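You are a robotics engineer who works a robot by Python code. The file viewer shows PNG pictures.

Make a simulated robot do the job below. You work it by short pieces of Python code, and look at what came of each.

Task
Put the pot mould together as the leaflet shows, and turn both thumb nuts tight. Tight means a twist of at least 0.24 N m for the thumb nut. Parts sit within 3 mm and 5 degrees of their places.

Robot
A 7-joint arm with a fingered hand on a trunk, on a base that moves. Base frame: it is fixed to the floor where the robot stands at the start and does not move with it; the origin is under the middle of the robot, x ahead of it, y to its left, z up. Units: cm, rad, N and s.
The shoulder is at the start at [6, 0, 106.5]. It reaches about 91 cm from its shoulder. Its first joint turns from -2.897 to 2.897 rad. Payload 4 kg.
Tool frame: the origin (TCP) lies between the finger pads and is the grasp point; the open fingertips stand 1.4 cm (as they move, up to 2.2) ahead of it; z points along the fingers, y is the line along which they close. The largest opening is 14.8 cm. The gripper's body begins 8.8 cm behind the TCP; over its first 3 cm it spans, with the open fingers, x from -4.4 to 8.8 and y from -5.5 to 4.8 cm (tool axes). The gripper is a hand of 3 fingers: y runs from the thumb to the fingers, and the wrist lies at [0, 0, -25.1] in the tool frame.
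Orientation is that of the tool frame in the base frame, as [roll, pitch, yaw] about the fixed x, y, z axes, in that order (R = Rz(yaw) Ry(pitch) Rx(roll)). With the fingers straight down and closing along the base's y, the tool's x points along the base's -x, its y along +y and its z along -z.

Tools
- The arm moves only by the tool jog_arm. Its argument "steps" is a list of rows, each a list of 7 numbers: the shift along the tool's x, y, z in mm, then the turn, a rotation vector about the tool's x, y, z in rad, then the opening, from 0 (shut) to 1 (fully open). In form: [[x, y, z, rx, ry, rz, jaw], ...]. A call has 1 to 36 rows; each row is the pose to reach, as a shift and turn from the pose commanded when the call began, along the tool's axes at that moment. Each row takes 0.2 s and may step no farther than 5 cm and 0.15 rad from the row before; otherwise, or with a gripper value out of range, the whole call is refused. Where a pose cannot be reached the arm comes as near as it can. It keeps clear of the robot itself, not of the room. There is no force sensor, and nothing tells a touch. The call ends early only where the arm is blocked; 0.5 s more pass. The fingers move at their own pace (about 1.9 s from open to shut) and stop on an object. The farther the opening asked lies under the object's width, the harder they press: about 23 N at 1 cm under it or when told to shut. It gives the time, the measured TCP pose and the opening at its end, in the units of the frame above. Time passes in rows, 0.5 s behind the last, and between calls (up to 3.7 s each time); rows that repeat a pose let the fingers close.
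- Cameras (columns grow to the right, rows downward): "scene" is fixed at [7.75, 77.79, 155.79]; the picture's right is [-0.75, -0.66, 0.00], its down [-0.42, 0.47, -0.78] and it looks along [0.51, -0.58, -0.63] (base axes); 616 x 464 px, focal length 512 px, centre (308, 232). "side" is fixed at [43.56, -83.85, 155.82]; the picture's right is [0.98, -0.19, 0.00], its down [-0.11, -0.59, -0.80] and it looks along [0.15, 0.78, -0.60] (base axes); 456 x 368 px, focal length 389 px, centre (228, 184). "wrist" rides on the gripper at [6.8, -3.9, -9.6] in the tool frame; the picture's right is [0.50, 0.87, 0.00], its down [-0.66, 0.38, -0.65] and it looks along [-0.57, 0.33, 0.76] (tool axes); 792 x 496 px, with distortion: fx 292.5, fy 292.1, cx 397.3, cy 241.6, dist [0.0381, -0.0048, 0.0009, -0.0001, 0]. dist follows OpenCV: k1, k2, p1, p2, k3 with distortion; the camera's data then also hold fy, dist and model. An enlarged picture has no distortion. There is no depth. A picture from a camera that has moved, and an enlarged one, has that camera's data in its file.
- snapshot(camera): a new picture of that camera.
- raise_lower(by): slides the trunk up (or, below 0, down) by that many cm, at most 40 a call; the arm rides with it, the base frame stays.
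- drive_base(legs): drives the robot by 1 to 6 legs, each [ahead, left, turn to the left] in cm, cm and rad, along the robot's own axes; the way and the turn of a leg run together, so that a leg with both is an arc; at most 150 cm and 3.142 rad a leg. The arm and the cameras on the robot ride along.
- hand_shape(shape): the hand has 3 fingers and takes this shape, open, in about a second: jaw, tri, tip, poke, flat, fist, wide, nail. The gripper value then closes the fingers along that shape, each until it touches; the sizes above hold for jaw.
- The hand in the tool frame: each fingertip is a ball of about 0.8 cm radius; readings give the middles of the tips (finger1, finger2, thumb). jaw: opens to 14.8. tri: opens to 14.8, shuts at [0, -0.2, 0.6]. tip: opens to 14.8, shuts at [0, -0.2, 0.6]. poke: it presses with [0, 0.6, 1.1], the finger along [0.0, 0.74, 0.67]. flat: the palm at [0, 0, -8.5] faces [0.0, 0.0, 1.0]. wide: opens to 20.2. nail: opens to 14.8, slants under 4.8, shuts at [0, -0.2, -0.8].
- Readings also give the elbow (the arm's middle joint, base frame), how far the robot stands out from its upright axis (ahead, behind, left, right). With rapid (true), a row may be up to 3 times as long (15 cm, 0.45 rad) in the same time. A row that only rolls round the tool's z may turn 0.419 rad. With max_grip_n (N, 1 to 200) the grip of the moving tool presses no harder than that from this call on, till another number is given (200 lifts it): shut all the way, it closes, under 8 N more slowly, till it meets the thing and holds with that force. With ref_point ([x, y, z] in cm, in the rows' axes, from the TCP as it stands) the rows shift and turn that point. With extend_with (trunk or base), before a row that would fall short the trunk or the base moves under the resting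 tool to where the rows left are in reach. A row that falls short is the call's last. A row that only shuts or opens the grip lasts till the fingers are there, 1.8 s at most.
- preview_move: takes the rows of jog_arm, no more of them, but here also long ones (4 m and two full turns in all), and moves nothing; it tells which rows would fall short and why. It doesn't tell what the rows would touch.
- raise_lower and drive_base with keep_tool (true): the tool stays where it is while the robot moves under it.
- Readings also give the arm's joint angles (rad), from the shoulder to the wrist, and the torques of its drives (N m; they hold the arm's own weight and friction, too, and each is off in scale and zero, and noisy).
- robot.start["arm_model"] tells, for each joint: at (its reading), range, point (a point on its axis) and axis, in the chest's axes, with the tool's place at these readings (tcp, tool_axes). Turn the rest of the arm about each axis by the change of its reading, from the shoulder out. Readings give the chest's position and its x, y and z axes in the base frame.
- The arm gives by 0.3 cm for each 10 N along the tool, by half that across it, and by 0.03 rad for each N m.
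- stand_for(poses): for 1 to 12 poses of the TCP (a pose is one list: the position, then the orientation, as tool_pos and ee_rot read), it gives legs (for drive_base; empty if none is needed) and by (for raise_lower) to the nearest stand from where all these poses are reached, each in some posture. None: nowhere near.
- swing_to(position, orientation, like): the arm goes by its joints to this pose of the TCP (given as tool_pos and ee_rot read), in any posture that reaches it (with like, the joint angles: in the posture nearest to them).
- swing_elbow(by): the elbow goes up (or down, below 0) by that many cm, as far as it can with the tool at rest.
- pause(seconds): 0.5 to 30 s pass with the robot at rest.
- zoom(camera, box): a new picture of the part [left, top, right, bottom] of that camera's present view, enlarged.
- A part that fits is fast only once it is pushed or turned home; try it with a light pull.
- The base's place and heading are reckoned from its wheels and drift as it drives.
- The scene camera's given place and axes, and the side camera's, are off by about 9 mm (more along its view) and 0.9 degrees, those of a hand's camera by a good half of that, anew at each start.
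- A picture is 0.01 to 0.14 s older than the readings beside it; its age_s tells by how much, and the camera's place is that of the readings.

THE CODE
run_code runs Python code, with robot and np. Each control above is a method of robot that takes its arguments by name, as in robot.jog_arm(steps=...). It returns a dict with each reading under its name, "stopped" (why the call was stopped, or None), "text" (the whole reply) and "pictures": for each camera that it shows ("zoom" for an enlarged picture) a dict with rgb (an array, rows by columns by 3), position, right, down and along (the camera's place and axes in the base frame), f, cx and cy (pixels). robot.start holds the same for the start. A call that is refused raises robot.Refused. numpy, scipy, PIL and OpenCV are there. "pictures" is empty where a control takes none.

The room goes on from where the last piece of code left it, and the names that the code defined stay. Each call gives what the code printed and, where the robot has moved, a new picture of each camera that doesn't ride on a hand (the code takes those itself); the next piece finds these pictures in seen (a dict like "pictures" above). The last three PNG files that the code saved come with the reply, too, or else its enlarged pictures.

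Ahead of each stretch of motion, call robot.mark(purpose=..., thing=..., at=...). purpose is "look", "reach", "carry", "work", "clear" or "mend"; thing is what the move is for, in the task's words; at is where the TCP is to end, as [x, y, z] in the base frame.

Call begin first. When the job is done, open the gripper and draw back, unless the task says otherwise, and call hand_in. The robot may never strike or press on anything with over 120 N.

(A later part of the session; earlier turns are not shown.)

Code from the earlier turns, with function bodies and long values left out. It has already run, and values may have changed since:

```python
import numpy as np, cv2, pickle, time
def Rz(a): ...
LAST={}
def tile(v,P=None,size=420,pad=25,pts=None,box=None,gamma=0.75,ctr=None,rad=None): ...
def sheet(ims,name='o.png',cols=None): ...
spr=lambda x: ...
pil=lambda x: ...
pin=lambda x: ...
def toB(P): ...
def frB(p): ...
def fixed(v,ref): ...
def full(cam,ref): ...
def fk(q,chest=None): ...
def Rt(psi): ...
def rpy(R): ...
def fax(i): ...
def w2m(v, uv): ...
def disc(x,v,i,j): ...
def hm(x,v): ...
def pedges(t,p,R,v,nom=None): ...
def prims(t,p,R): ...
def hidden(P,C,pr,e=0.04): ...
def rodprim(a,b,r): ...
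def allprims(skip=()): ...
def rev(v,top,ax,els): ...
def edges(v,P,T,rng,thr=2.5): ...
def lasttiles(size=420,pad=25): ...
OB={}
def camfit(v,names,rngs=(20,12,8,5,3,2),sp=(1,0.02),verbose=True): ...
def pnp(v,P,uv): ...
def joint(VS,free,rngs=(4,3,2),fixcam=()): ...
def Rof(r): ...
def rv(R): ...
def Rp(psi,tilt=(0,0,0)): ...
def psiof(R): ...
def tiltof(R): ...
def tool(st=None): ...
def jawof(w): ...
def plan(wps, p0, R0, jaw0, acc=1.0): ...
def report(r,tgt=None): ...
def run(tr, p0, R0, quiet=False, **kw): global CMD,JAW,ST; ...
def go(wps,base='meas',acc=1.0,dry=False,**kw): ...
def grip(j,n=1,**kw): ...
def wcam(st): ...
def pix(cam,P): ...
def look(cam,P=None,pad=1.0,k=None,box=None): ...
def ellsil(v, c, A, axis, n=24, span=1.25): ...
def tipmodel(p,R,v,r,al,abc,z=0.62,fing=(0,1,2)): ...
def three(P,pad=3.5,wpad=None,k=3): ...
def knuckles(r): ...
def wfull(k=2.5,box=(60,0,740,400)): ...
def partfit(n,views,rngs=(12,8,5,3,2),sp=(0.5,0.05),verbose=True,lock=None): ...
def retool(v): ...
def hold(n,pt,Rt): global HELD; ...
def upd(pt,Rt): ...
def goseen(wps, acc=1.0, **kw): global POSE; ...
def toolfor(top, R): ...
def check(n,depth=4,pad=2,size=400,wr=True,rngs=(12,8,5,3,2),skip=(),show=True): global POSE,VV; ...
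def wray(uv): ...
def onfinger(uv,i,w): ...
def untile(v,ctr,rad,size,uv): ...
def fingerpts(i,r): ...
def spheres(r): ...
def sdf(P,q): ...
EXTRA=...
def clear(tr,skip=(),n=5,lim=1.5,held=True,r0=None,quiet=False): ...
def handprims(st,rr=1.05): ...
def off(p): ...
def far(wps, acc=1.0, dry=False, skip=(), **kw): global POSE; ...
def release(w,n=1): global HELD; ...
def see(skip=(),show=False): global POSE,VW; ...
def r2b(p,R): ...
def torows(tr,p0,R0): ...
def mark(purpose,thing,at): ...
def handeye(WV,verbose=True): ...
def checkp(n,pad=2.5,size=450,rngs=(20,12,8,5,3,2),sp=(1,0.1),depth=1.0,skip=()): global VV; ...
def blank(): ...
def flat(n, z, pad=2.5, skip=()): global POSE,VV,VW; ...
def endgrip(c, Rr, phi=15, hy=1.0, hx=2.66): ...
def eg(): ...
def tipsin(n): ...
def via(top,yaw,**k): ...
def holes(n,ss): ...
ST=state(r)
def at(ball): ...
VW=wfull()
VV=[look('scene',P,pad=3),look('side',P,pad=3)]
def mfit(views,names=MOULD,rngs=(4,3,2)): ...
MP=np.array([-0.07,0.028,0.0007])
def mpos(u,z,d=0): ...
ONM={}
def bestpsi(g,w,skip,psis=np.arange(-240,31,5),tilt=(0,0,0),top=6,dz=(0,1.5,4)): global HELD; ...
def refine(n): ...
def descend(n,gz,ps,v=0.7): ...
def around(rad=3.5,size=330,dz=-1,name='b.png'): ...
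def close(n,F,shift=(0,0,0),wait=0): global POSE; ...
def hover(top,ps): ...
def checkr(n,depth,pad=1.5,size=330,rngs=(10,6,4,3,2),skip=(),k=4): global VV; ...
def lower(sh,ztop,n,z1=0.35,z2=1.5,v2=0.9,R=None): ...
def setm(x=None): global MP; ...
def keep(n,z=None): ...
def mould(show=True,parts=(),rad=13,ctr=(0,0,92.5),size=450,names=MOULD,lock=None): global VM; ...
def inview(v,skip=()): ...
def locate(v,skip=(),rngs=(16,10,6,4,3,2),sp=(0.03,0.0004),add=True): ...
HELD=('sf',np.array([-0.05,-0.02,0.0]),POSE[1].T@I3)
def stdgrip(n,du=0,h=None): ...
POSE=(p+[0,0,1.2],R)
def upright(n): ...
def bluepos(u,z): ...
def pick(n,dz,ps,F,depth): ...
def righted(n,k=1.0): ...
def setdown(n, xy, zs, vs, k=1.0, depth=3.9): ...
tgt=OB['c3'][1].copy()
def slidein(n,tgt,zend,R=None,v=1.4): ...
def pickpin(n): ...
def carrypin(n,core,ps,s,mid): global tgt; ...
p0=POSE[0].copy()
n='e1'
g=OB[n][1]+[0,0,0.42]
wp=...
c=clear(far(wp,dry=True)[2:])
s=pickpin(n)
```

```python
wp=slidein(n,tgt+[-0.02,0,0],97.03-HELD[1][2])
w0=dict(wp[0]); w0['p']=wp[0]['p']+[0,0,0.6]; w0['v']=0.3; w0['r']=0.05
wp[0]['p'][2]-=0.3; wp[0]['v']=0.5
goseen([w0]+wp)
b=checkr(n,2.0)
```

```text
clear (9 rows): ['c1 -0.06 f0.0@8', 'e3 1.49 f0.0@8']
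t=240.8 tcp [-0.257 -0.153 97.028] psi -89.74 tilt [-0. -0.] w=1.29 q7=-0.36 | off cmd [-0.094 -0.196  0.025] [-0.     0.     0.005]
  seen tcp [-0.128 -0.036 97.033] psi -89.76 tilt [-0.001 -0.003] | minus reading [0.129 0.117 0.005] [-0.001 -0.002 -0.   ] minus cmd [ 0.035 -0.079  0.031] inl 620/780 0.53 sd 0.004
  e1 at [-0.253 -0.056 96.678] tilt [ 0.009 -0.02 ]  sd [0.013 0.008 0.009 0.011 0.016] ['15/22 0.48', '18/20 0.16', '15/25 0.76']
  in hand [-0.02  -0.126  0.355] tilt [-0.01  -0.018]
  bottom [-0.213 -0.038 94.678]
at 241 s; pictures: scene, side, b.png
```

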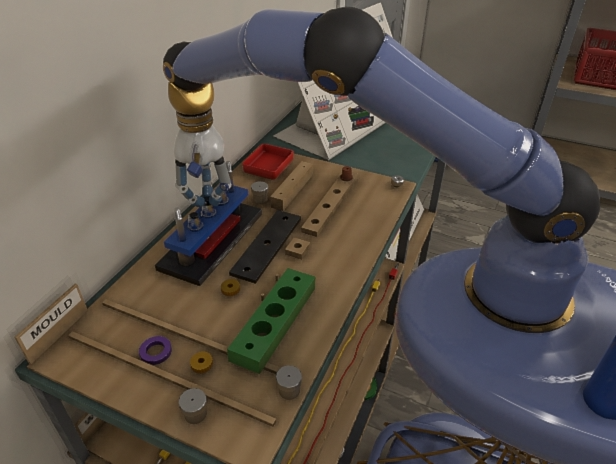

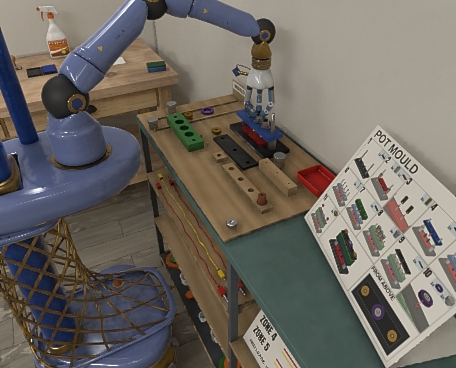

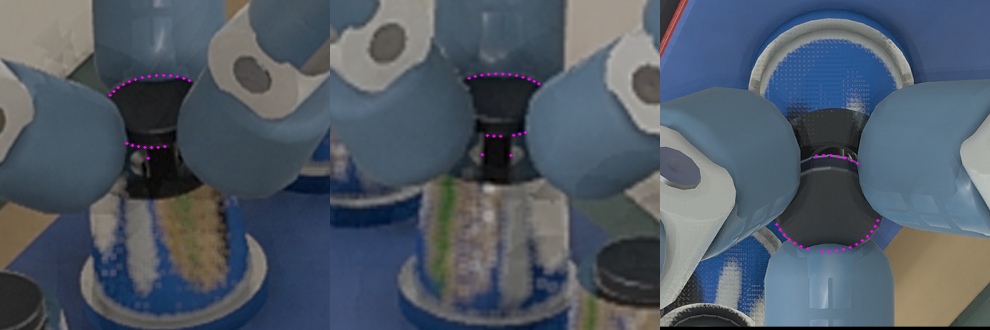

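```python
p0=POSE[0].copy()
mark('clear','ejector pin',p0+[0,0,2])
release(2.8)
keep('c1',95.62); ONM['e1']=(ONM['c1'][0],95.9,0,ONM['c1'][3]); setm()
n='green'; c=OB[n][1]; P=[c+[a,b,z] for a in(-3,3) for b in (-11,11) for z in (0.5,-3.5)]
vs=[look('scene',P,pad=1),look('side',P,pad=1)]
partfit(n,vs,rngs=(5,3,2))
sheet([tile(v,LAST['model'](LAST['x'],v)[0][m[2]],600,ctr=c-[0,0,1.5],rad=13) for v,m in zip(vs,LAST['M'])],'b.png')
Rb=OB[n][2]; Rg=Rb@Rz(-np.pi/2)@Rp(-90); up=Rb[:,2]
g=OB[n][1]+Rb@Rz(-np.pi/2)@np.array([1.3,0,-0.42]); print(g,up)
wp=[dict(p=p0+[0,0,1.5],v=3,r=0.7),dict(p=np.array([-8.8,0.8,99.0]),jaw=jawof(4.0),r=3),dict(p=g+up*5.5,R=Rg,jaw=jawof(8.9),r=2),dict(p=g+up*2.5,v=3)]
clear(far(wp,dry=True)[2:]); print(EXTRA)
clear([(g+up*z,Rg,jawof(8.9)) for z in (2,1,0)],skip=['green'])
clear([(g+up*z,Rg,jawof(8.9)) for z in (2,1,0)],skip=[])
```

```text
t=242.0 tcp [-0.247 -0.155 97.048] psi -89.74 tilt [-0. -0.] w=2.75 q7=-0.36 | off cmd [-0.084 -0.199  0.046] [-0.     0.     0.005]
   tips [[1.87, 1.13, 0.58], [-1.91, 1.02, 0.59], [0.05, -2.16, 0.62]]
  green at [-21.888  14.106  89.385] tilt [ 0.044 -0.002] yaw 1.5721 sd [0.002 0.003 0.003 0.    0.001] ['250/255 0.18', '253/255 0.17']
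[-20.587  14.126  88.968] [-0.002 -0.044  0.999]
  clear (14 rows): ['green 1.05 f0.0@13', 'e1 1.08 f2.0@0', 'c1 1.08 f0.0@0', 'c2 1.35 f1.0@0', 'e3 1.36 f0.0@1']
  clear (12 rows): ['green 1.05 f0.0@11']
{'wall': ('box', array([ 16.7,   0. , 200. ]), array([[1., 0., 0.],
       [0., 1., 0.],
       [0., 0., 1.]]), 10, 300, 200), 'board': ('box', array([-11.  ,   0.  ,  85.91]), array([[1., 0., 0.],
       [0., 1., 0.],
       [0., 0., 1.]]), 42, 77, 5), 'leaflet': ('box', array([ -7.773, -62.506,  98.889]), array([[-0.26 ,  0.48 , -0.838],
       [-0.966, -0.129,  0.226],
       [ 0.   ,  0.868,  0.497]]), 42.4, 30.6, 1.2), 'sign': ('box', array([10.3, 31. , 93. ]), array([[1., 0., 0.],
       [0., 1., 0.],
       [0., 0., 1.]]), 0.8, 15, 7), 'peg1': ('cyl', array([-17.17,   4.58,  87.3 ]), array([[1., 0., 0.],
       [0., 1., 0.],
       [0., 0., 1.]]), 0, 1.4, 0.32), 'peg2': ('cyl', array([-17.17,  10.17,  87.3 ]), array([[1., 0., 0.],
       [0., 1., 0.],
       [0., 0., 1.]]), 0, 1.4, 0.32)}
  clear (3 rows): ['peg2 0.27 f1.0@2', 'board 1.47 f1.0@2']
  clear (3 rows): ['green 0.16 f0.0@2', 'peg2 0.27 f1.0@2', 'board 1.47 f1.0@2']
at 242 s; pictures: scene, side, b.png
```

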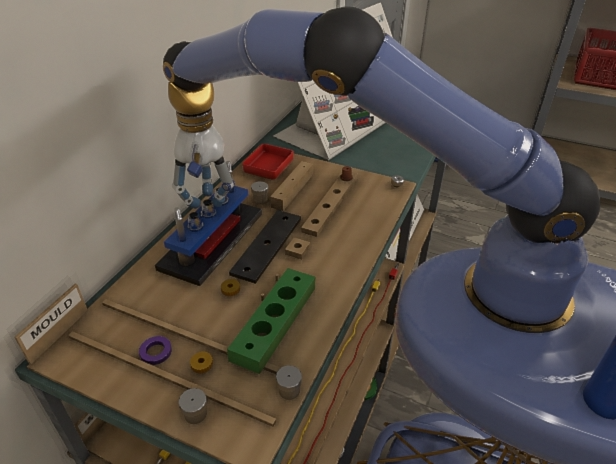

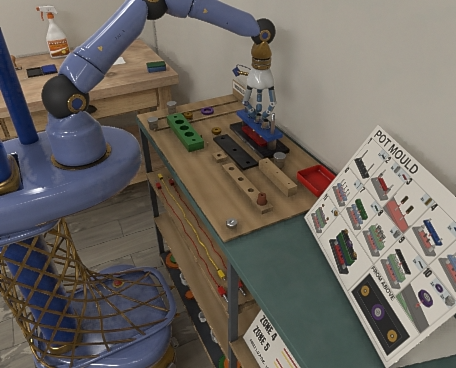

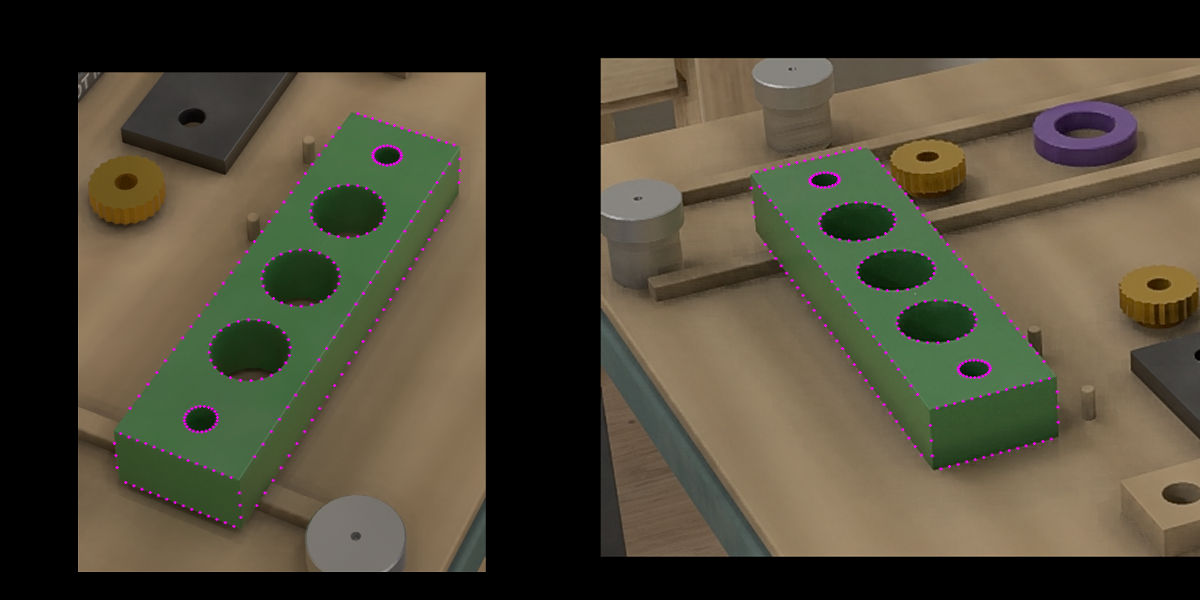

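```python
wp=[dict(p=p0+[0,0,1.5],v=3,r=0.7),dict(p=np.array([-8.8,0.8,99.0]),jaw=jawof(4.0),r=3),dict(p=g+up*5.5,R=Rg,jaw=jawof(9.4),r=2),dict(p=g+up*2.5,v=3)]
c=clear(far(wp,dry=True)[2:]); assert c>0.5
clear([(g+up*z,Rg,jawof(9.4)) for z in (2,1,0)],skip=[])
mark('reach','green block',g)
far(wp)
see(); o=OB[n][1].copy(); R0=OB[n][2].copy(); partfit(n,[VW],rngs=(5,3,2),lock=[2,3,4]); print(OB[n][1]-o)
mould(parts=['e1','e2','e3','c1','c2','c3'],lock=[3,4],rad=12)
```

```text
clear (14 rows): ['e1 1.08 f2.0@0', 'c1 1.08 f0.0@0', 'green 1.12 f0.0@13', 'c2 1.35 f1.0@0', 'e3 1.36 f0.0@1']
  clear (12 rows): ['green 1.12 f0.0@11']
  clear (3 rows): ['green 0.28 f0.0@2', 'peg2 0.30 f1.0@2', 'board 1.47 f1.0@2']
  clear (14 rows): ['e1 1.08 f2.0@0', 'c1 1.08 f0.0@0', 'green 1.12 f0.0@13', 'c2 1.35 f1.0@0', 'e3 1.36 f0.0@1']
t=244.9 tcp [-20.637  13.893  91.435] psi -90.09 tilt [ 0.044 -0.002] w=9.37 q7=-0.24 | off cmd [-0.015 -0.068 -0.044] [-0.001  0.    -0.002]
  seen tcp [-20.562  13.924  91.596] psi -89.95 tilt [ 0.043 -0.004] | minus reading [0.075 0.031 0.16 ] [-0.001 -0.001  0.002] minus cmd [ 0.06  -0.038  0.117] inl 583/744 0.64 sd 0.006
  green at [-21.856  14.101  89.385] tilt [ 0.044 -0.002] yaw 1.5712 sd [0.002 0.003 0.    0.    0.   ] ['133/159 0.39']
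[ 0.033 -0.005  0.   ]
  fit [-0.064  0.037  0.002] sd [0.002 0.003 0.   ]  inl ['153/427 0.25', '174/427 0.31']
  e1 at [-0.157 -0.024 95.869] tilt [-0. -0.]  sd [0.011 0.011 0.008 0.    0.   ] ['20/20 0.08', '20/20 0.17']
    off its seat [-0.093 -0.061 -0.031]
  e2 at [-0.162 -4.558 95.869] tilt [-0. -0.]  sd [0.011 0.011 0.008 0.    0.   ] ['20/20 0.08', '20/20 0.19']
    off its seat [-0.106 -0.04  -0.031]
  e3 at [-0.085  4.471 95.838] tilt [0. 0.]  sd [0.011 0.011 0.009 0.    0.   ] ['33/40 0.48', '29/40 0.65']
    off its seat [-0.013 -0.121 -0.062]
  c1 at [-0.179  0.038 95.626] tilt [ 0. -0.]  sd [0.005 0.005 0.005 0.    0.   ] ['82/89 0.20', '85/93 0.12']
    off its seat [-0.115  0.002  0.006]
  c2 at [-0.204 -4.511 95.623] tilt [ 0. -0.]  sd [0.005 0.005 0.004 0.    0.   ] ['83/90 0.18', '83/93 0.13']
    off its seat [-0.149  0.008  0.003]
  c3 at [-0.163  4.57  95.622] tilt [ 0. -0.]  sd [0.005 0.005 0.005 0.    0.   ] ['87/92 0.18', '84/92 0.11']
    off its seat [-0.092 -0.021  0.002]
at 245 s; pictures: scene, side, b.png
```

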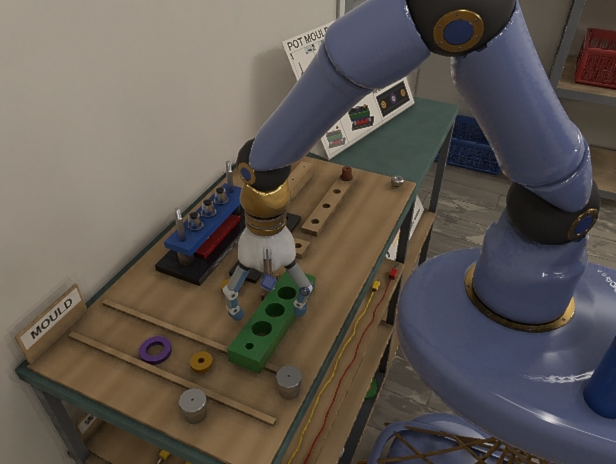

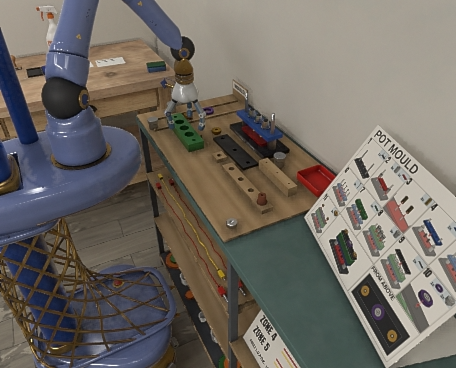

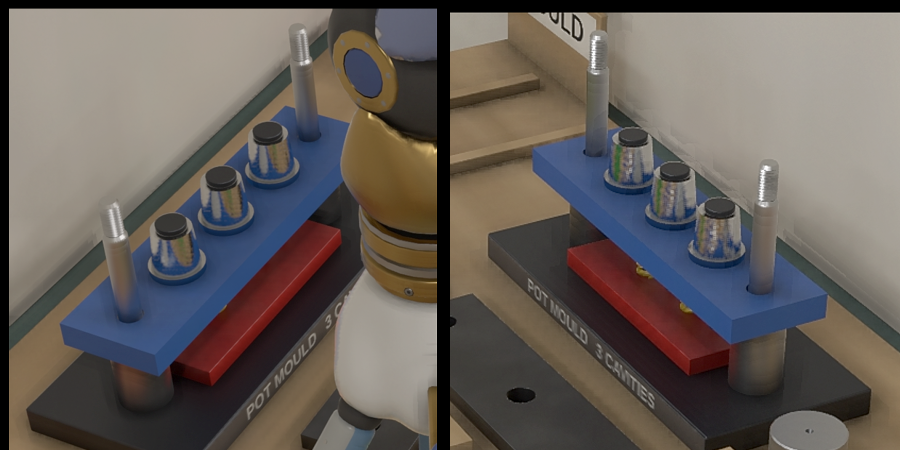

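```python
OB[n][1]=(OB[n][1]+o)/2
g=OB[n][1]+Rb@Rz(-np.pi/2)@np.array([1.3,0,-0.45])
goseen([dict(p=g+up*1.9,R=Rg,v=0.6,r=0.25),dict(p=g,v=0.8)])
see(); print('miss',POSE[0]-g)
miss=g-POSE[0]
close(n,20,shift=miss if np.abs(miss).max()>0.12 else (0,0,0))
see(skip=[n]); checkp(n,depth=3.0); tipsin(n)
```

```text
t=246.5 tcp [-20.686  14.21   89.133] psi -89.97 tilt [ 0.044 -0.004] w=9.37 q7=-0.30 | off cmd [-0.051  0.043  0.311] [-0.002 -0.003 -0.001]
  seen tcp [-20.546  14.259  88.987] psi -89.87 tilt [ 0.043 -0.006] | minus reading [ 0.139  0.05  -0.147] [-0.    -0.001  0.002] minus cmd [0.088 0.093 0.164] inl 429/540 0.47 sd 0.004
miss [0.025 0.135 0.048]
t=248.0 tcp [-20.559  14.101  88.911] psi -89.97 tilt [ 0.044 -0.004] w=7.62 q7=-0.30 | off cmd [0.1   0.069 0.137] [-0.002 -0.003 -0.001]
   tips [[3.99, 2.3, 0.7], [-3.72, 2.24, 0.59], [0.04, -4.82, 0.64]]
  seen tcp [-20.483  14.088  88.949] psi -89.95 tilt [ 0.043 -0.004] | minus reading [ 0.075 -0.012  0.038] [-0.  0.  0.] minus cmd [0.176 0.057 0.175] inl 347/373 0.36 sd 0.01
  seen tcp [-20.484  14.088  88.949] psi -89.95 tilt [ 0.043 -0.004] | minus reading [ 0.075 -0.013  0.038] [-0.  0.  0.] minus cmd [0.175 0.057 0.175] inl 347/372 0.36 sd 0.01
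  green at [-21.883  14.102  89.379] tilt [ 0.043 -0.001] yaw 1.5727 sd [0.003 0.003 0.003 0.    0.001] ['190/199 0.25', '208/210 0.16', '45/94 1.15']
  tips in part [[3.95, -3.71, -1.13], [-3.76, -3.64, -1.01], [0.01, 3.42, -1.08]]
at 248 s; pictures: scene, side, b.png
```

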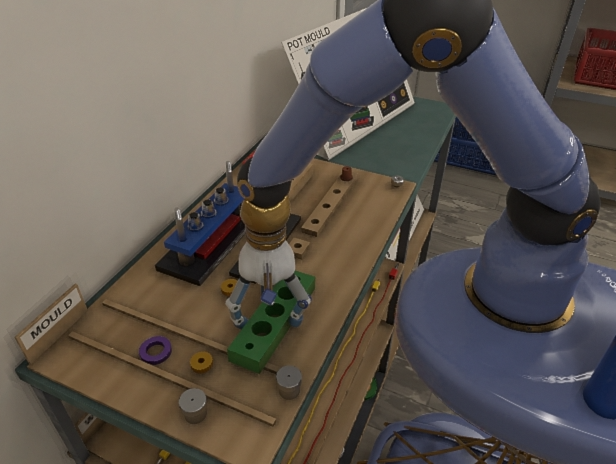

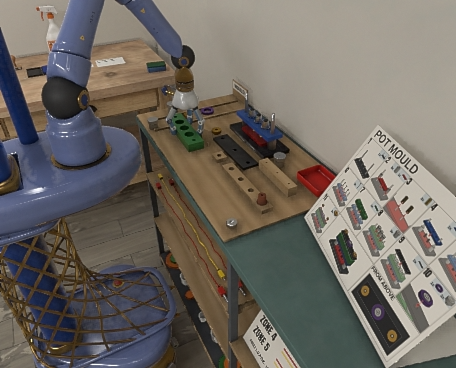

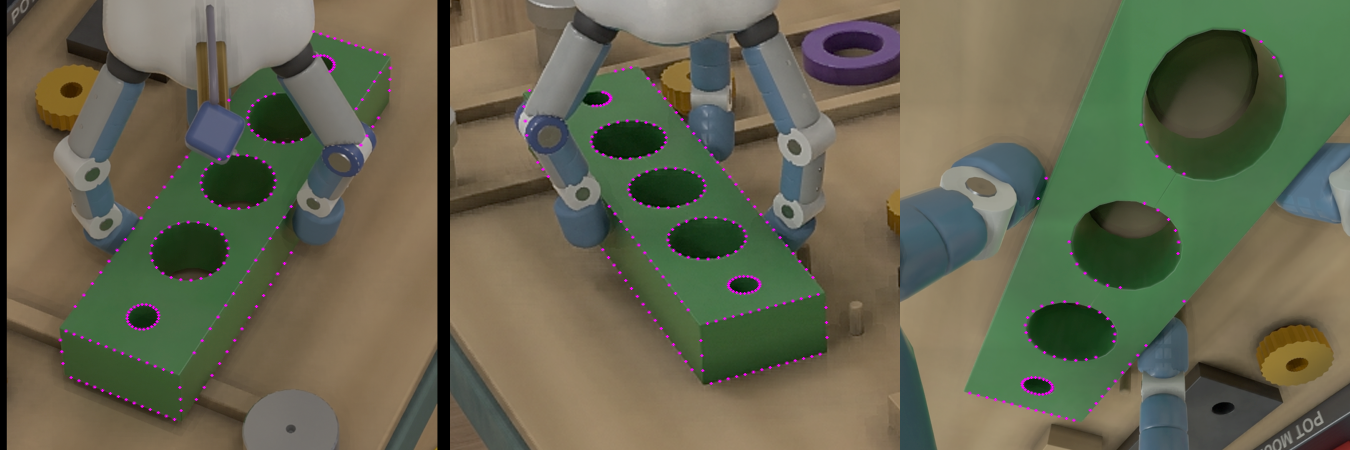

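```python
partfit(n,VV[:2],rngs=(3,2)); hold(n,*POSE)
mark('carry','green block',via(mpos(0,95.97),90)['p'])
goseen([via(OB[n][1]+[0,0,1.3],90,v=0.5)])
print(ST['fingertips'])
see(); checkp(n,depth=3.0); partfit(n,VV[:2],rngs=(3,2)); hold(n,*POSE); tipsin(n)
```

```text
green at [-21.889  14.108  89.379] tilt [ 0.044 -0.002] yaw 1.5721 sd [0.003 0.003 0.004 0.    0.001] ['191/199 0.18', '206/208 0.15']
  in hand [ 0.04  -1.404 -0.434] tilt [-0.001  0.002]
t=249.3 tcp [-20.672  13.955  90.224] psi -89.86 tilt [ 0.004 -0.003] w=6.05 q7=-0.23 | off cmd [-0.016 -0.053  0.151] [ 0.002 -0.004  0.002]
[[1.71, 1.93, 0.25], [-1.46, 1.87, 0.14], [-0.02, -4.58, 0.55]]
  seen tcp [-20.499  14.048  90.128] psi -89.84 tilt [ 0.005 -0.003] | minus reading [ 0.173  0.093 -0.096] [0.001 0.    0.   ] minus cmd [0.157 0.041 0.055] inl 415/463 0.31 sd 0.01
  seen tcp [-20.499  14.048  90.127] psi -89.85 tilt [ 0.005 -0.003] | minus reading [ 0.173  0.093 -0.097] [0.001 0.    0.   ] minus cmd [0.157 0.04  0.055] inl 421/468 0.31 sd 0.01
  green at [-21.954  14.09   89.546] tilt [0.044 0.059] yaw 1.5588 sd [0.002 0.003 0.003 0.    0.001] ['196/200 0.24', '215/217 0.19', '52/104 1.00']
  in hand [ 0.044 -1.457  0.577] tilt [-0.04   0.061]
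  green at [-21.956  14.092  89.543] tilt [0.045 0.059] yaw 1.5583 sd [0.003 0.003 0.004 0.    0.001] ['197/200 0.25', '214/216 0.20']
  in hand [ 0.045 -1.458  0.58 ] tilt [-0.04   0.062]
  tips in part [[1.73, -3.34, 0.47], [-1.44, -3.31, 0.7], [-0.11, 3.12, -0.16]]
at 249 s; pictures: scene, side, b.png
```

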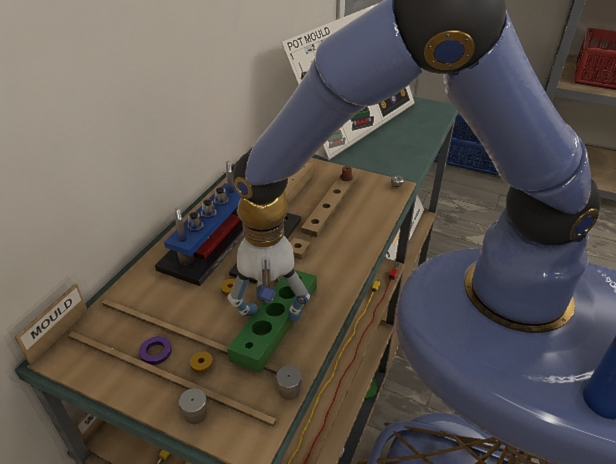

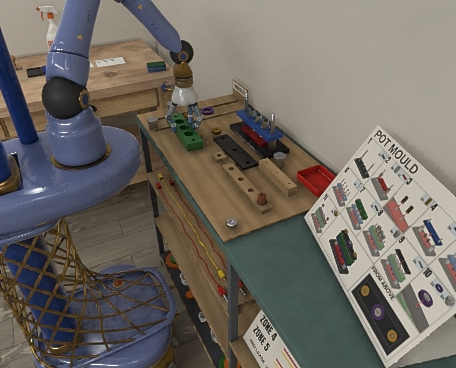

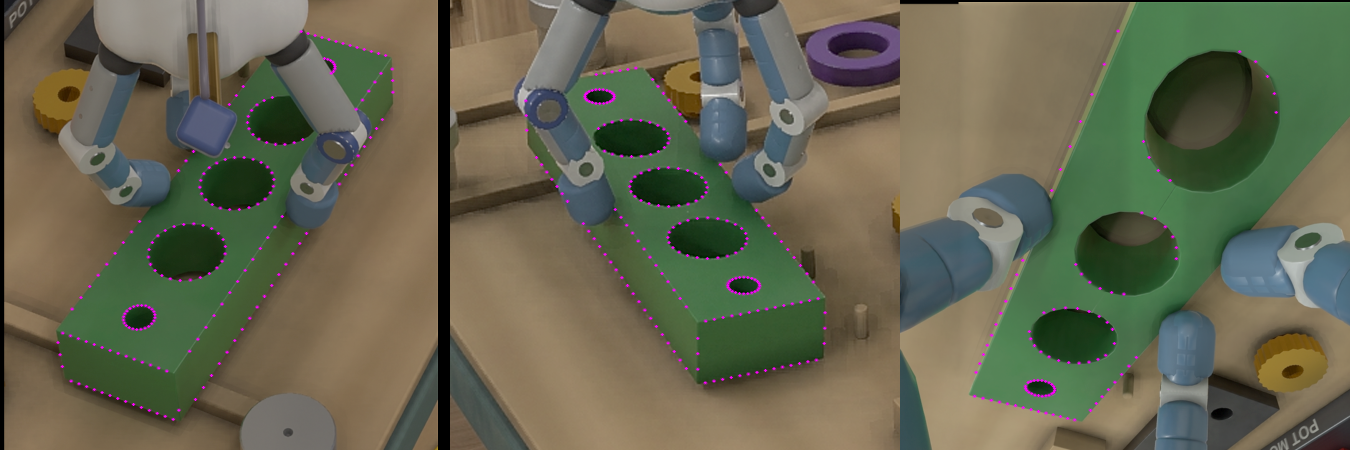

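```python
mark('mend','green block',POSE[0])
p0,R0=POSE
HELD=None
goseen([dict(p=p0+[0,0,-0.3],jaw=jawof(9.4),v=0.3)])
print(ST['fingertips'])
see(skip=[n]); OB[n][1]=np.array([-21.95,14.09,89.385]); OB[n][2]=Rb.copy()
P=[OB[n][1]+[a,b,z] for a in(-3,3) for b in (-11,11) for z in (0.5,-3.5)]
vs=[look('scene',P,pad=1),look('side',P,pad=1)]
partfit(n,vs,rngs=(12,8,5,3,2))
sheet([tile(v,LAST['model'](LAST['x'],v)[0][m[2]],500,ctr=OB[n][1]-[0,0,1.5],rad=13) for v,m in zip(vs,LAST['M'])],'b.png')
```

```text
t=250.2 tcp [-20.697  14.056  89.951] psi -89.86 tilt [0.006 0.002] w=7.10 q7=-0.23 | off cmd [-0.039  0.049  0.179] [0.004 0.001 0.002]
[[2.31, 2.19, 0.25], [-2.0, 2.06, 0.31], [0.04, -5.27, 0.69]]
  seen tcp [-20.509  14.073  89.955] psi -89.79 tilt [0.005 0.002] | minus reading [0.188 0.017 0.004] [-0.001  0.001  0.001] minus cmd [0.149 0.067 0.183] inl 411/472 0.30 sd 0.01
  green at [-22.124  14.098  89.386] tilt [ 0.044 -0.002] yaw 1.5586 sd [0.003 0.003 0.003 0.    0.001] ['191/198 0.20', '216/219 0.17']
at 250 s; pictures: scene, side, b.png
```

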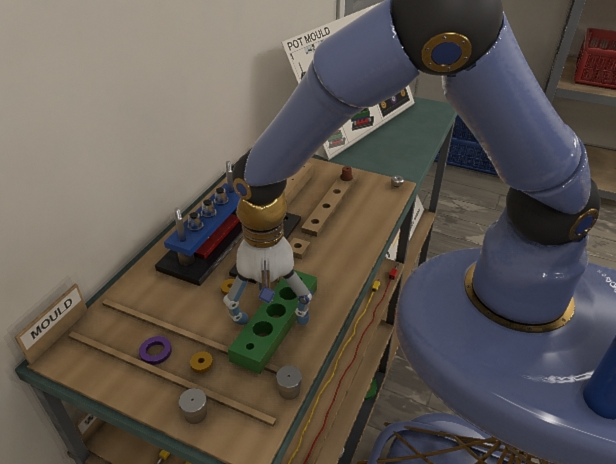

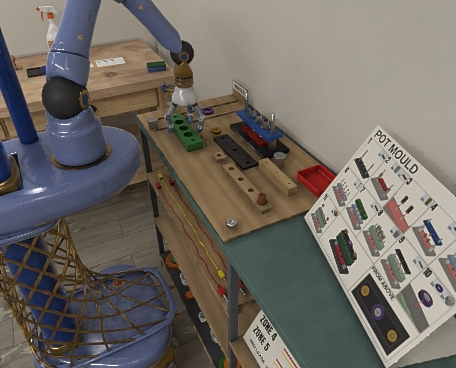

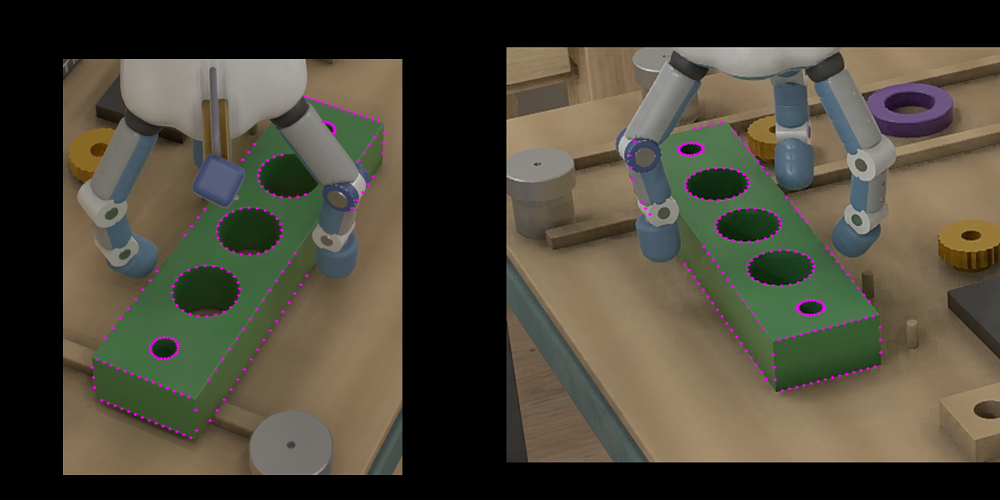

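```python
Rb=OB[n][2]; up=Rb[:,2]; Rg=Rb@Rz(-np.pi/2)@Rp(-30)
g=OB[n][1]+Rb@Rz(-np.pi/2)@np.array([-1.3,0,-1.35]); p0=POSE[0].copy()
wp=[dict(p=p0+[0,0,1.8],v=2,r=0.6),dict(p=g+up*3.7,R=Rg,r=0.4),dict(p=g+up*3.0,v=1.0)]
clear(far(wp,dry=True)[1:]); clear([(g+up*z,Rg,jawof(9.4)) for z in (3,2,1,0)])
mark('mend','green block',g)
far(wp)
see(); print('off',POSE[0]-(g+up*3.0))
```

```text
clear (12 rows): ['green 0.10 f0.0@0']
  clear (11 rows): ['green 0.79 f2.0@10']
  clear (4 rows): ['green 0.26 f2.0@2', 'board 0.53 f2.0@3']
  clear (12 rows): ['green 0.10 f0.0@0']
t=253.1 tcp [-23.593  14.075  90.992] psi -30.96 tilt [0.039 0.001] w=9.49 q7=-1.09 | off cmd [-0.019  0.051  0.094] [-0.005  0.003 -0.004]
  seen tcp [-23.536  14.132  91.059] psi -31.00 tilt [ 0.04  -0.002] | minus reading [0.057 0.057 0.067] [ 0.001 -0.003 -0.001] minus cmd [0.039 0.109 0.16 ] inl 483/615 0.55 sd 0.006
off [-0.11   0.091  0.026]
at 253 s; pictures: scene, side, 1584_zoom.png, 1585_zoom.png, 1586_zoom.png
```

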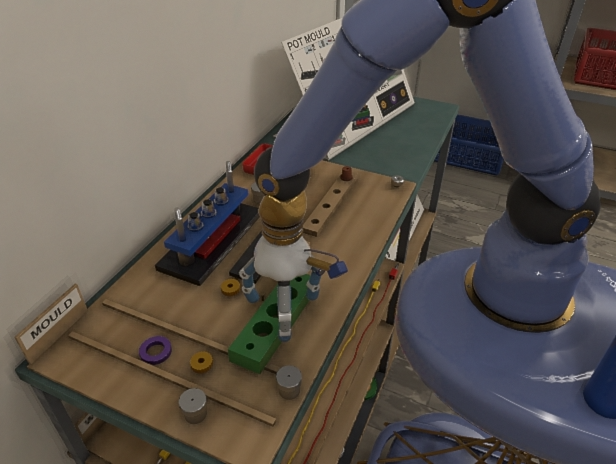

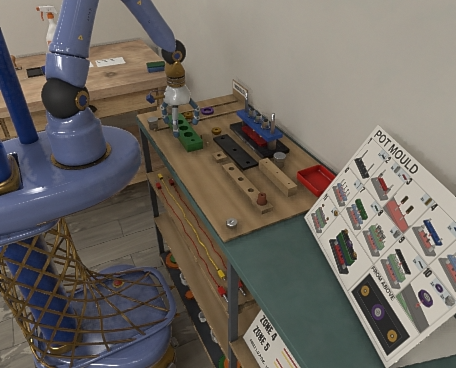

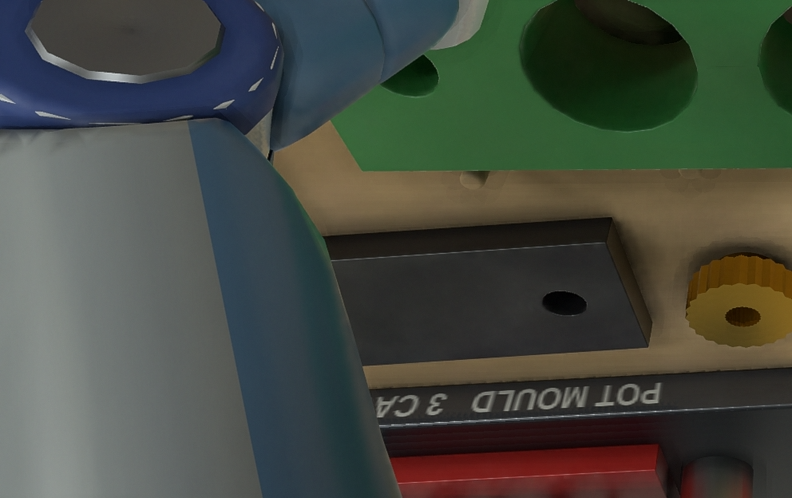

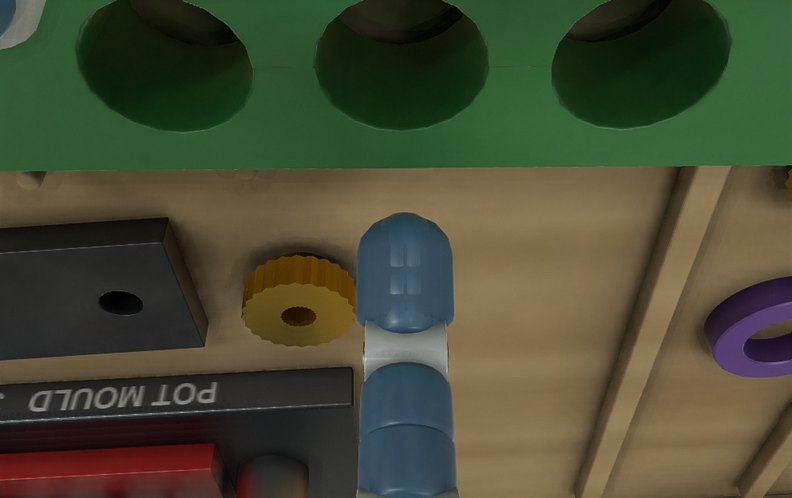

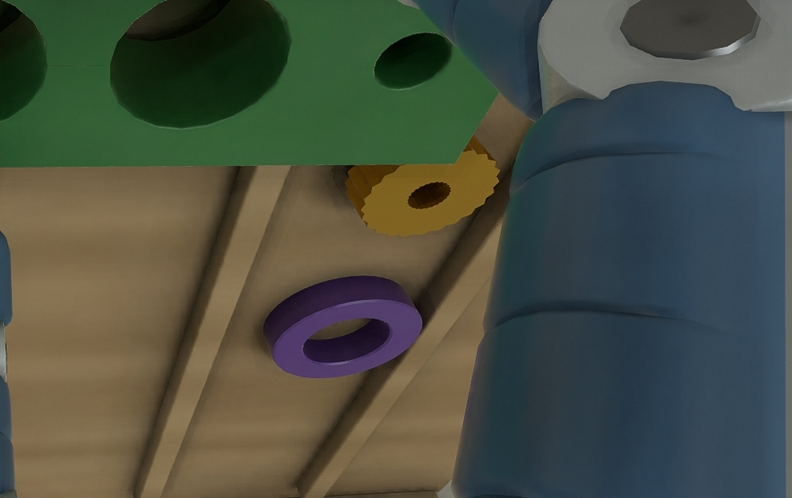

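```python
goseen([dict(p=g+up*2.4,R=Rg,v=0.6,r=0.25),dict(p=g,v=0.8)])
see(); print('miss',POSE[0]-g)
grip(jawof(5.4),1,max_grip_n=23); grip(jawof(5.4),2)
see(skip=[n]); checkp(n,depth=3.0); partfit(n,VV[:2],rngs=(3,2)); hold(n,*POSE); tipsin(n)
```

```text
t=254.5 tcp [-23.442  14.209  88.004] psi -30.56 tilt [0.049 0.004] w=9.49 q7=-1.16 | off cmd [0.017 0.129 0.128] [-0.     0.006 -0.003]
  seen tcp [-23.39   14.234  88.078] psi -30.55 tilt [0.048 0.001] | minus reading [0.052 0.025 0.075] [-0.001 -0.002  0.   ] minus cmd [0.069 0.154 0.203] inl 365/423 0.39 sd 0.005
miss [0.031 0.06  0.043]
t=255.8 tcp [-23.423  14.162  87.973] psi -30.84 tilt [ 0.049 -0.001] w=5.97 q7=-1.16 | off cmd [0.036 0.082 0.098] [ 0.     0.001 -0.008]
   tips [[2.39, 0.42, 0.06], [-4.13, 2.54, 0.56], [0.05, -3.27, 0.43]]
t=256.9 tcp [-23.447  14.19   88.206] psi -29.99 tilt [0.051 0.001] w=6.01 q7=-1.18 | off cmd [0.012 0.11  0.33 ] [0.002 0.002 0.007]
   tips [[2.39, 0.69, 0.16], [-4.17, 2.55, 0.61], [0.05, -3.27, 0.43]]
  seen tcp [-23.395  14.163  88.119] psi -30.05 tilt [0.053 0.001] | minus reading [ 0.052 -0.027 -0.086] [ 0.001  0.    -0.001] minus cmd [0.064 0.083 0.244] inl 308/335 0.33 sd 0.008
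  seen tcp [-23.394  14.162  88.12 ] psi -30.04 tilt [0.052 0.001] | minus reading [ 0.052 -0.028 -0.086] [ 0.001  0.    -0.001] minus cmd [0.064 0.082 0.244] inl 298/325 0.34 sd 0.008
  green at [-21.795  14.091  89.4  ] tilt [ 0.045 -0.005] yaw 1.5943 sd [0.003 0.003 0.003 0.    0.002] ['134/139 0.25', '159/165 0.33', '35/91 1.20']
  green at [-21.794  14.077  89.379] tilt [ 0.043 -0.001] yaw 1.5926 sd [0.003 0.006 0.004 0.001 0.002] ['136/140 0.18', '161/165 0.14']
  in hand [-1.393  0.785 -1.263] tilt [0.006 0.007]
  tips in part [[1.9, 3.28, -1.4], [0.08, -3.29, -1.88], [-2.7, 3.34, -1.71]]
at 257 s; pictures: scene, side, b.png
```

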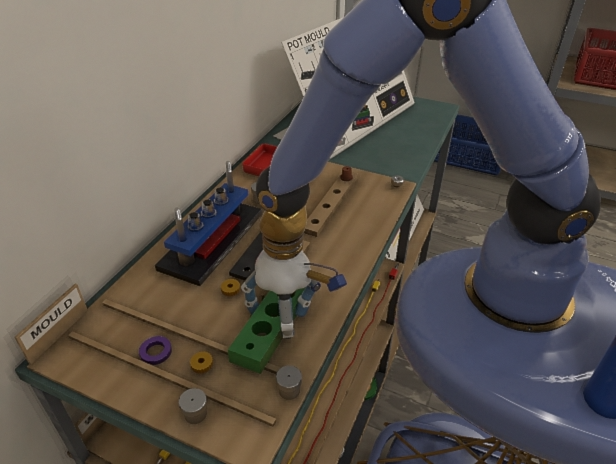

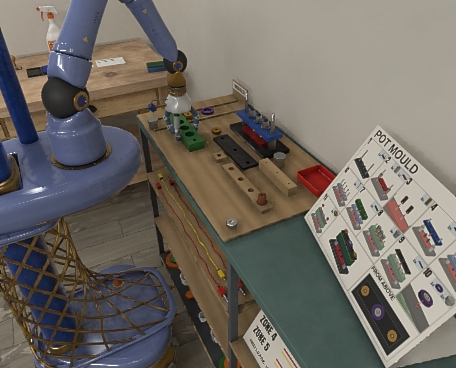

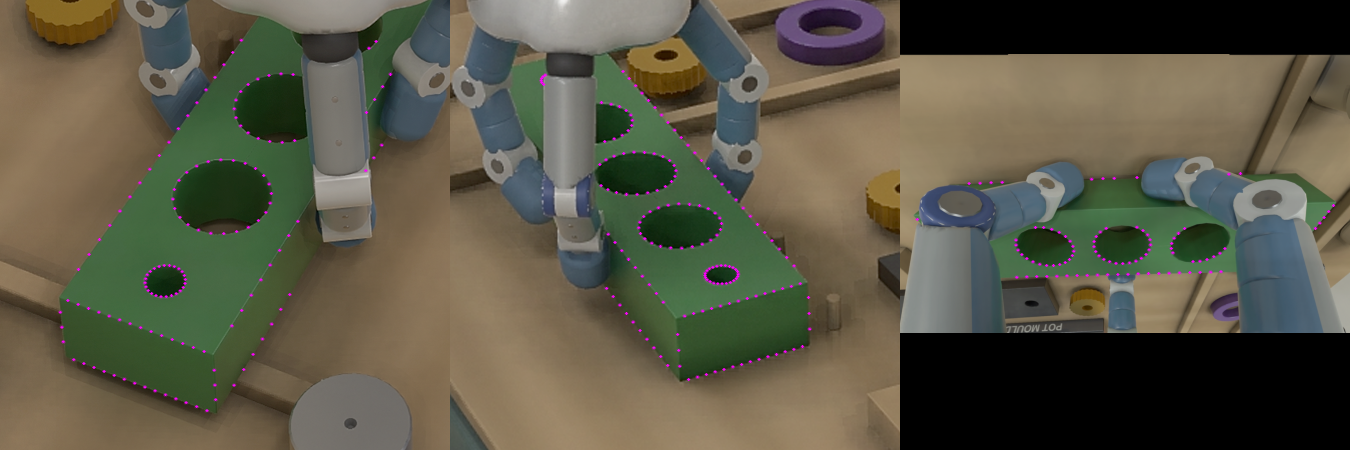

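```python
mark('carry','green block',via(mpos(0,95.97),90)['p'])
goseen([via(OB[n][1]+[0,0,1.3],91,v=0.5)])
print(ST['fingertips'])
see(); checkp(n,depth=3.0); partfit(n,VV[:2],rngs=(3,2)); hold(n,*POSE); tipsin(n)
```

```text
t=258.2 tcp [-23.558  13.938  89.417] psi -30.79 tilt [0.009 0.001] w=5.99 q7=-1.07 | off cmd [-0.095 -0.098  0.243] [ 0.003  0.002 -0.002]
[[2.47, 0.71, 0.28], [-4.21, 2.53, 0.67], [0.05, -3.27, 0.43]]
  seen tcp [-23.416  14.033  89.333] psi -30.76 tilt [0.009 0.001] | minus reading [ 0.143  0.095 -0.085] [-0.  0.  0.] minus cmd [ 0.048 -0.004  0.158] inl 359/401 0.34 sd 0.007
  seen tcp [-23.416  14.033  89.333] psi -30.76 tilt [0.009 0.001] | minus reading [ 0.142  0.094 -0.084] [-0.  0.  0.] minus cmd [ 0.048 -0.004  0.158] inl 346/383 0.33 sd 0.007
  green at [-21.839  13.905  90.469] tilt [-0.015  0.   ] yaw 1.6000 sd [0.003 0.002 0.003 0.    0.001] ['133/135 0.31', '168/171 0.33', '68/105 0.77']
  in hand [-1.414  0.704 -1.139] tilt [0.013 0.019]
  green at [-21.847  13.898  90.453] tilt [-0.015  0.005] yaw 1.5981 sd [0.003 0.005 0.004 0.001 0.002] ['131/134 0.18', '170/171 0.15']
  in hand [-1.411  0.694 -1.123] tilt [0.009 0.022]
  tips in part [[2.12, 3.27, -1.37], [0.1, -3.35, -1.78], [-2.53, 3.35, -1.63]]
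at 258 s; pictures: scene, side, b.png
```

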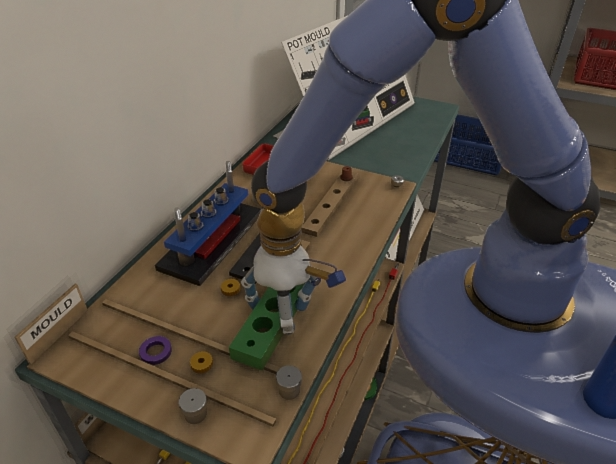

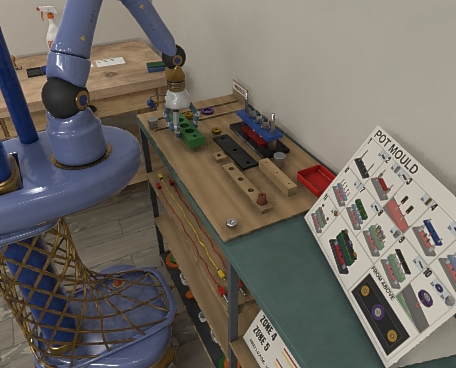

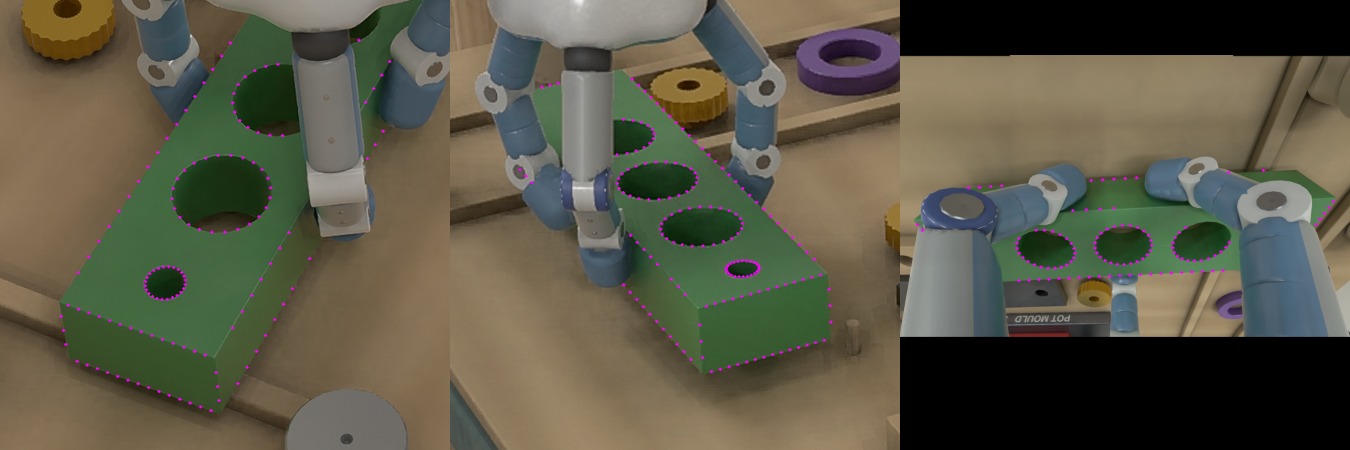

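```python
yw=90+np.degrees(MP[2]); c0=OB[n][1].copy()
wp=[via(c0+[0,0,4],91,r=2.5),via([-11,5,104.8],yw,r=4),via(mpos(0,104.6),yw,r=0.6),via(mpos(0,103.7),yw,v=1.2)]
c=clear(far(wp,acc=0.7,dry=True)[2:]); assert c>0.4
far(wp,acc=0.7)
print(ST['fingertips'])
see(); checkp(n,depth=3.0); partfit(n,VV[:2],rngs=(3,2)); hold(n,*POSE); tipsin(n)
```

```text
clear (16 rows): ['PR 0.71 held@15', 'PL 0.71 held@15', 'rail1 1.22 held@0']
  clear (14 rows): ['PR 0.71 held@13', 'PL 0.71 held@13']
  clear (16 rows): ['PR 0.71 held@15', 'PL 0.71 held@15', 'rail1 1.22 held@0']
t=261.9 tcp [ -1.862   0.327 102.53 ] psi -31.88 tilt [ 0.023 -0.005] w=5.99 q7=-1.28 | off cmd [-0.156  0.052 -0.055] [-0.    -0.     0.006]
[[2.41, 0.89, 0.21], [-4.31, 2.38, 0.7], [0.05, -3.27, 0.43]]
  seen tcp [ -1.689   0.293 102.621] psi -31.80 tilt [ 0.022 -0.006] | minus reading [ 0.173 -0.034  0.091] [-0.001 -0.001  0.001] minus cmd [0.017 0.018 0.035] inl 483/578 0.40 sd 0.007
  seen tcp [ -1.689   0.293 102.621] psi -31.80 tilt [ 0.022 -0.006] | minus reading [ 0.173 -0.034  0.091] [-0.001 -0.001  0.001] minus cmd [0.017 0.018 0.036] inl 480/572 0.40 sd 0.007
  green at [ -0.003   0.055 103.718] tilt [-0.001  0.007] yaw 1.5520 sd [0.003 0.002 0.002 0.    0.001] ['186/191 0.29', '192/195 0.23', '106/117 0.33']
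  in hand [-1.551  0.71  -1.092] tilt [0.001 0.026]
  green at [ -0.003   0.057 103.721] tilt [-0.    0.01] yaw 1.5517 sd [0.004 0.004 0.003 0.    0.001] ['179/192 0.21', '191/195 0.21']
  in hand [-1.55   0.711 -1.095] tilt [-0.002  0.027]
  tips in part [[2.2, 3.29, -1.31], [0.07, -3.25, -1.74], [-2.57, 3.38, -1.64]]
at 262 s; pictures: scene, side, b.png
```

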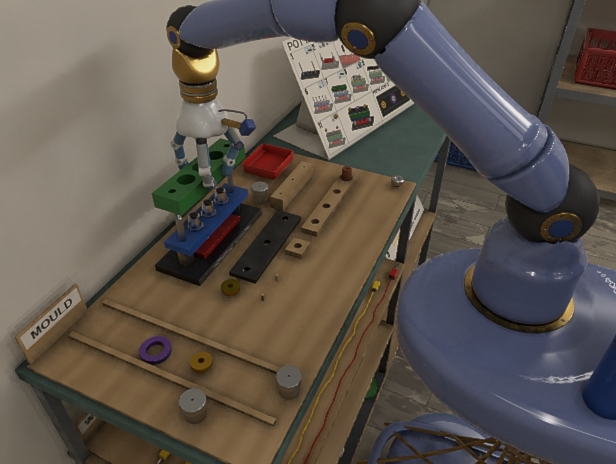

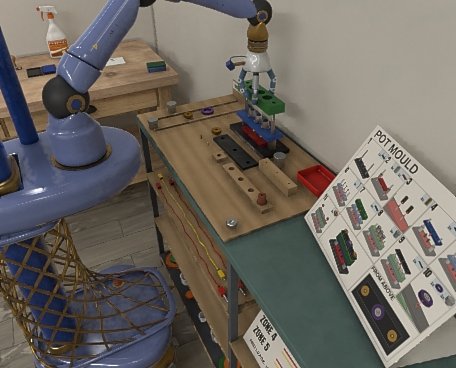

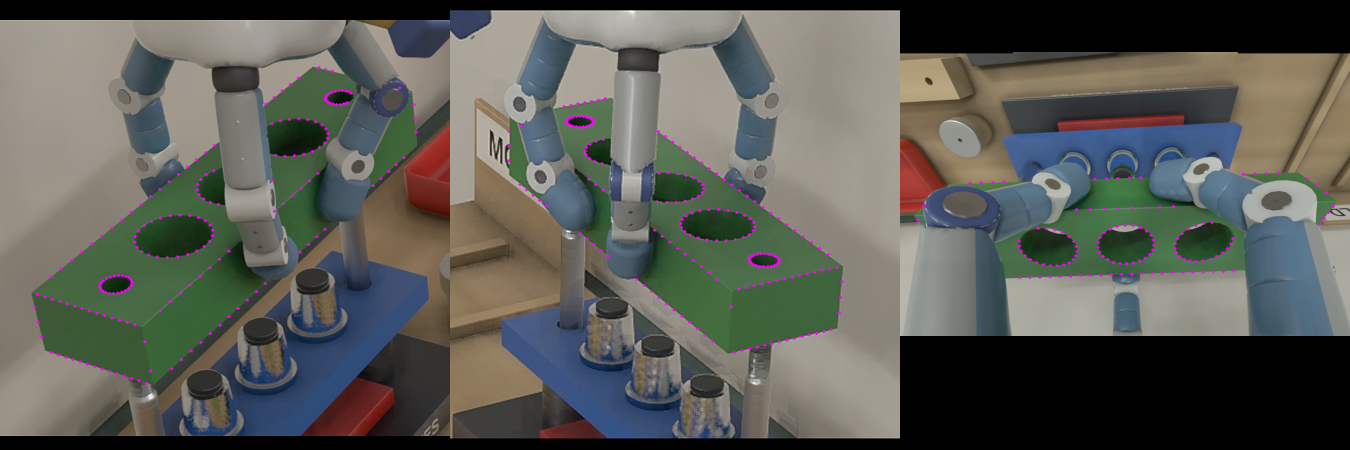

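```python
goseen([via(mpos(0,103.25),yw,v=0.25)])
print(ST['fingertips'])
see(); checkp(n,depth=3.0); partfit(n,VV[:2],rngs=(3,2)); hold(n,*POSE)
def holeoff(n,depth):
    c,R=OB[n][1:]
    for s,k in ((-8.6,'PR'),(8.6,'PL')): print('   ',k,(c+R@[s,0,-depth]-OB[k][1]))
holeoff(n,3)
```

```text
t=262.8 tcp [ -1.706   0.21  102.268] psi -31.02 tilt [ 0.019 -0.015] w=6.04 q7=-1.30 | off cmd [ 0.055 -0.011  0.171] [-0.005 -0.001  0.001]
[[2.42, 0.89, 0.28], [-4.4, 2.39, 0.69], [-0.11, -3.08, 0.4]]
  seen tcp [ -1.751   0.235 102.182] psi -30.98 tilt [ 0.019 -0.015] | minus reading [-0.045  0.025 -0.086] [-0.    -0.     0.001] minus cmd [0.01  0.014 0.084] inl 465/561 0.41 sd 0.007
  seen tcp [ -1.75    0.235 102.182] psi -30.98 tilt [ 0.019 -0.015] | minus reading [-0.045  0.024 -0.086] [-0.    -0.     0.001] minus cmd [0.011 0.013 0.084] inl 469/564 0.41 sd 0.007
  green at [ -0.02    0.086 103.304] tilt [-0.01  -0.002] yaw 1.5658 sd [0.003 0.002 0.002 0.    0.001] ['181/189 0.33', '196/199 0.20', '108/119 0.29']
  in hand [-1.563  0.789 -1.099] tilt [0.004 0.031]
  green at [ -0.02    0.088 103.307] tilt [-0.009  0.002] yaw 1.5656 sd [0.004 0.004 0.003 0.    0.001] ['181/189 0.25', '195/199 0.18']
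  in hand [-1.562  0.792 -1.102] tilt [0.    0.033]
    PR [-0.021  0.022  0.386]
    PL [0.098 0.026 0.228]
at 263 s; pictures: scene, side, b.png
```

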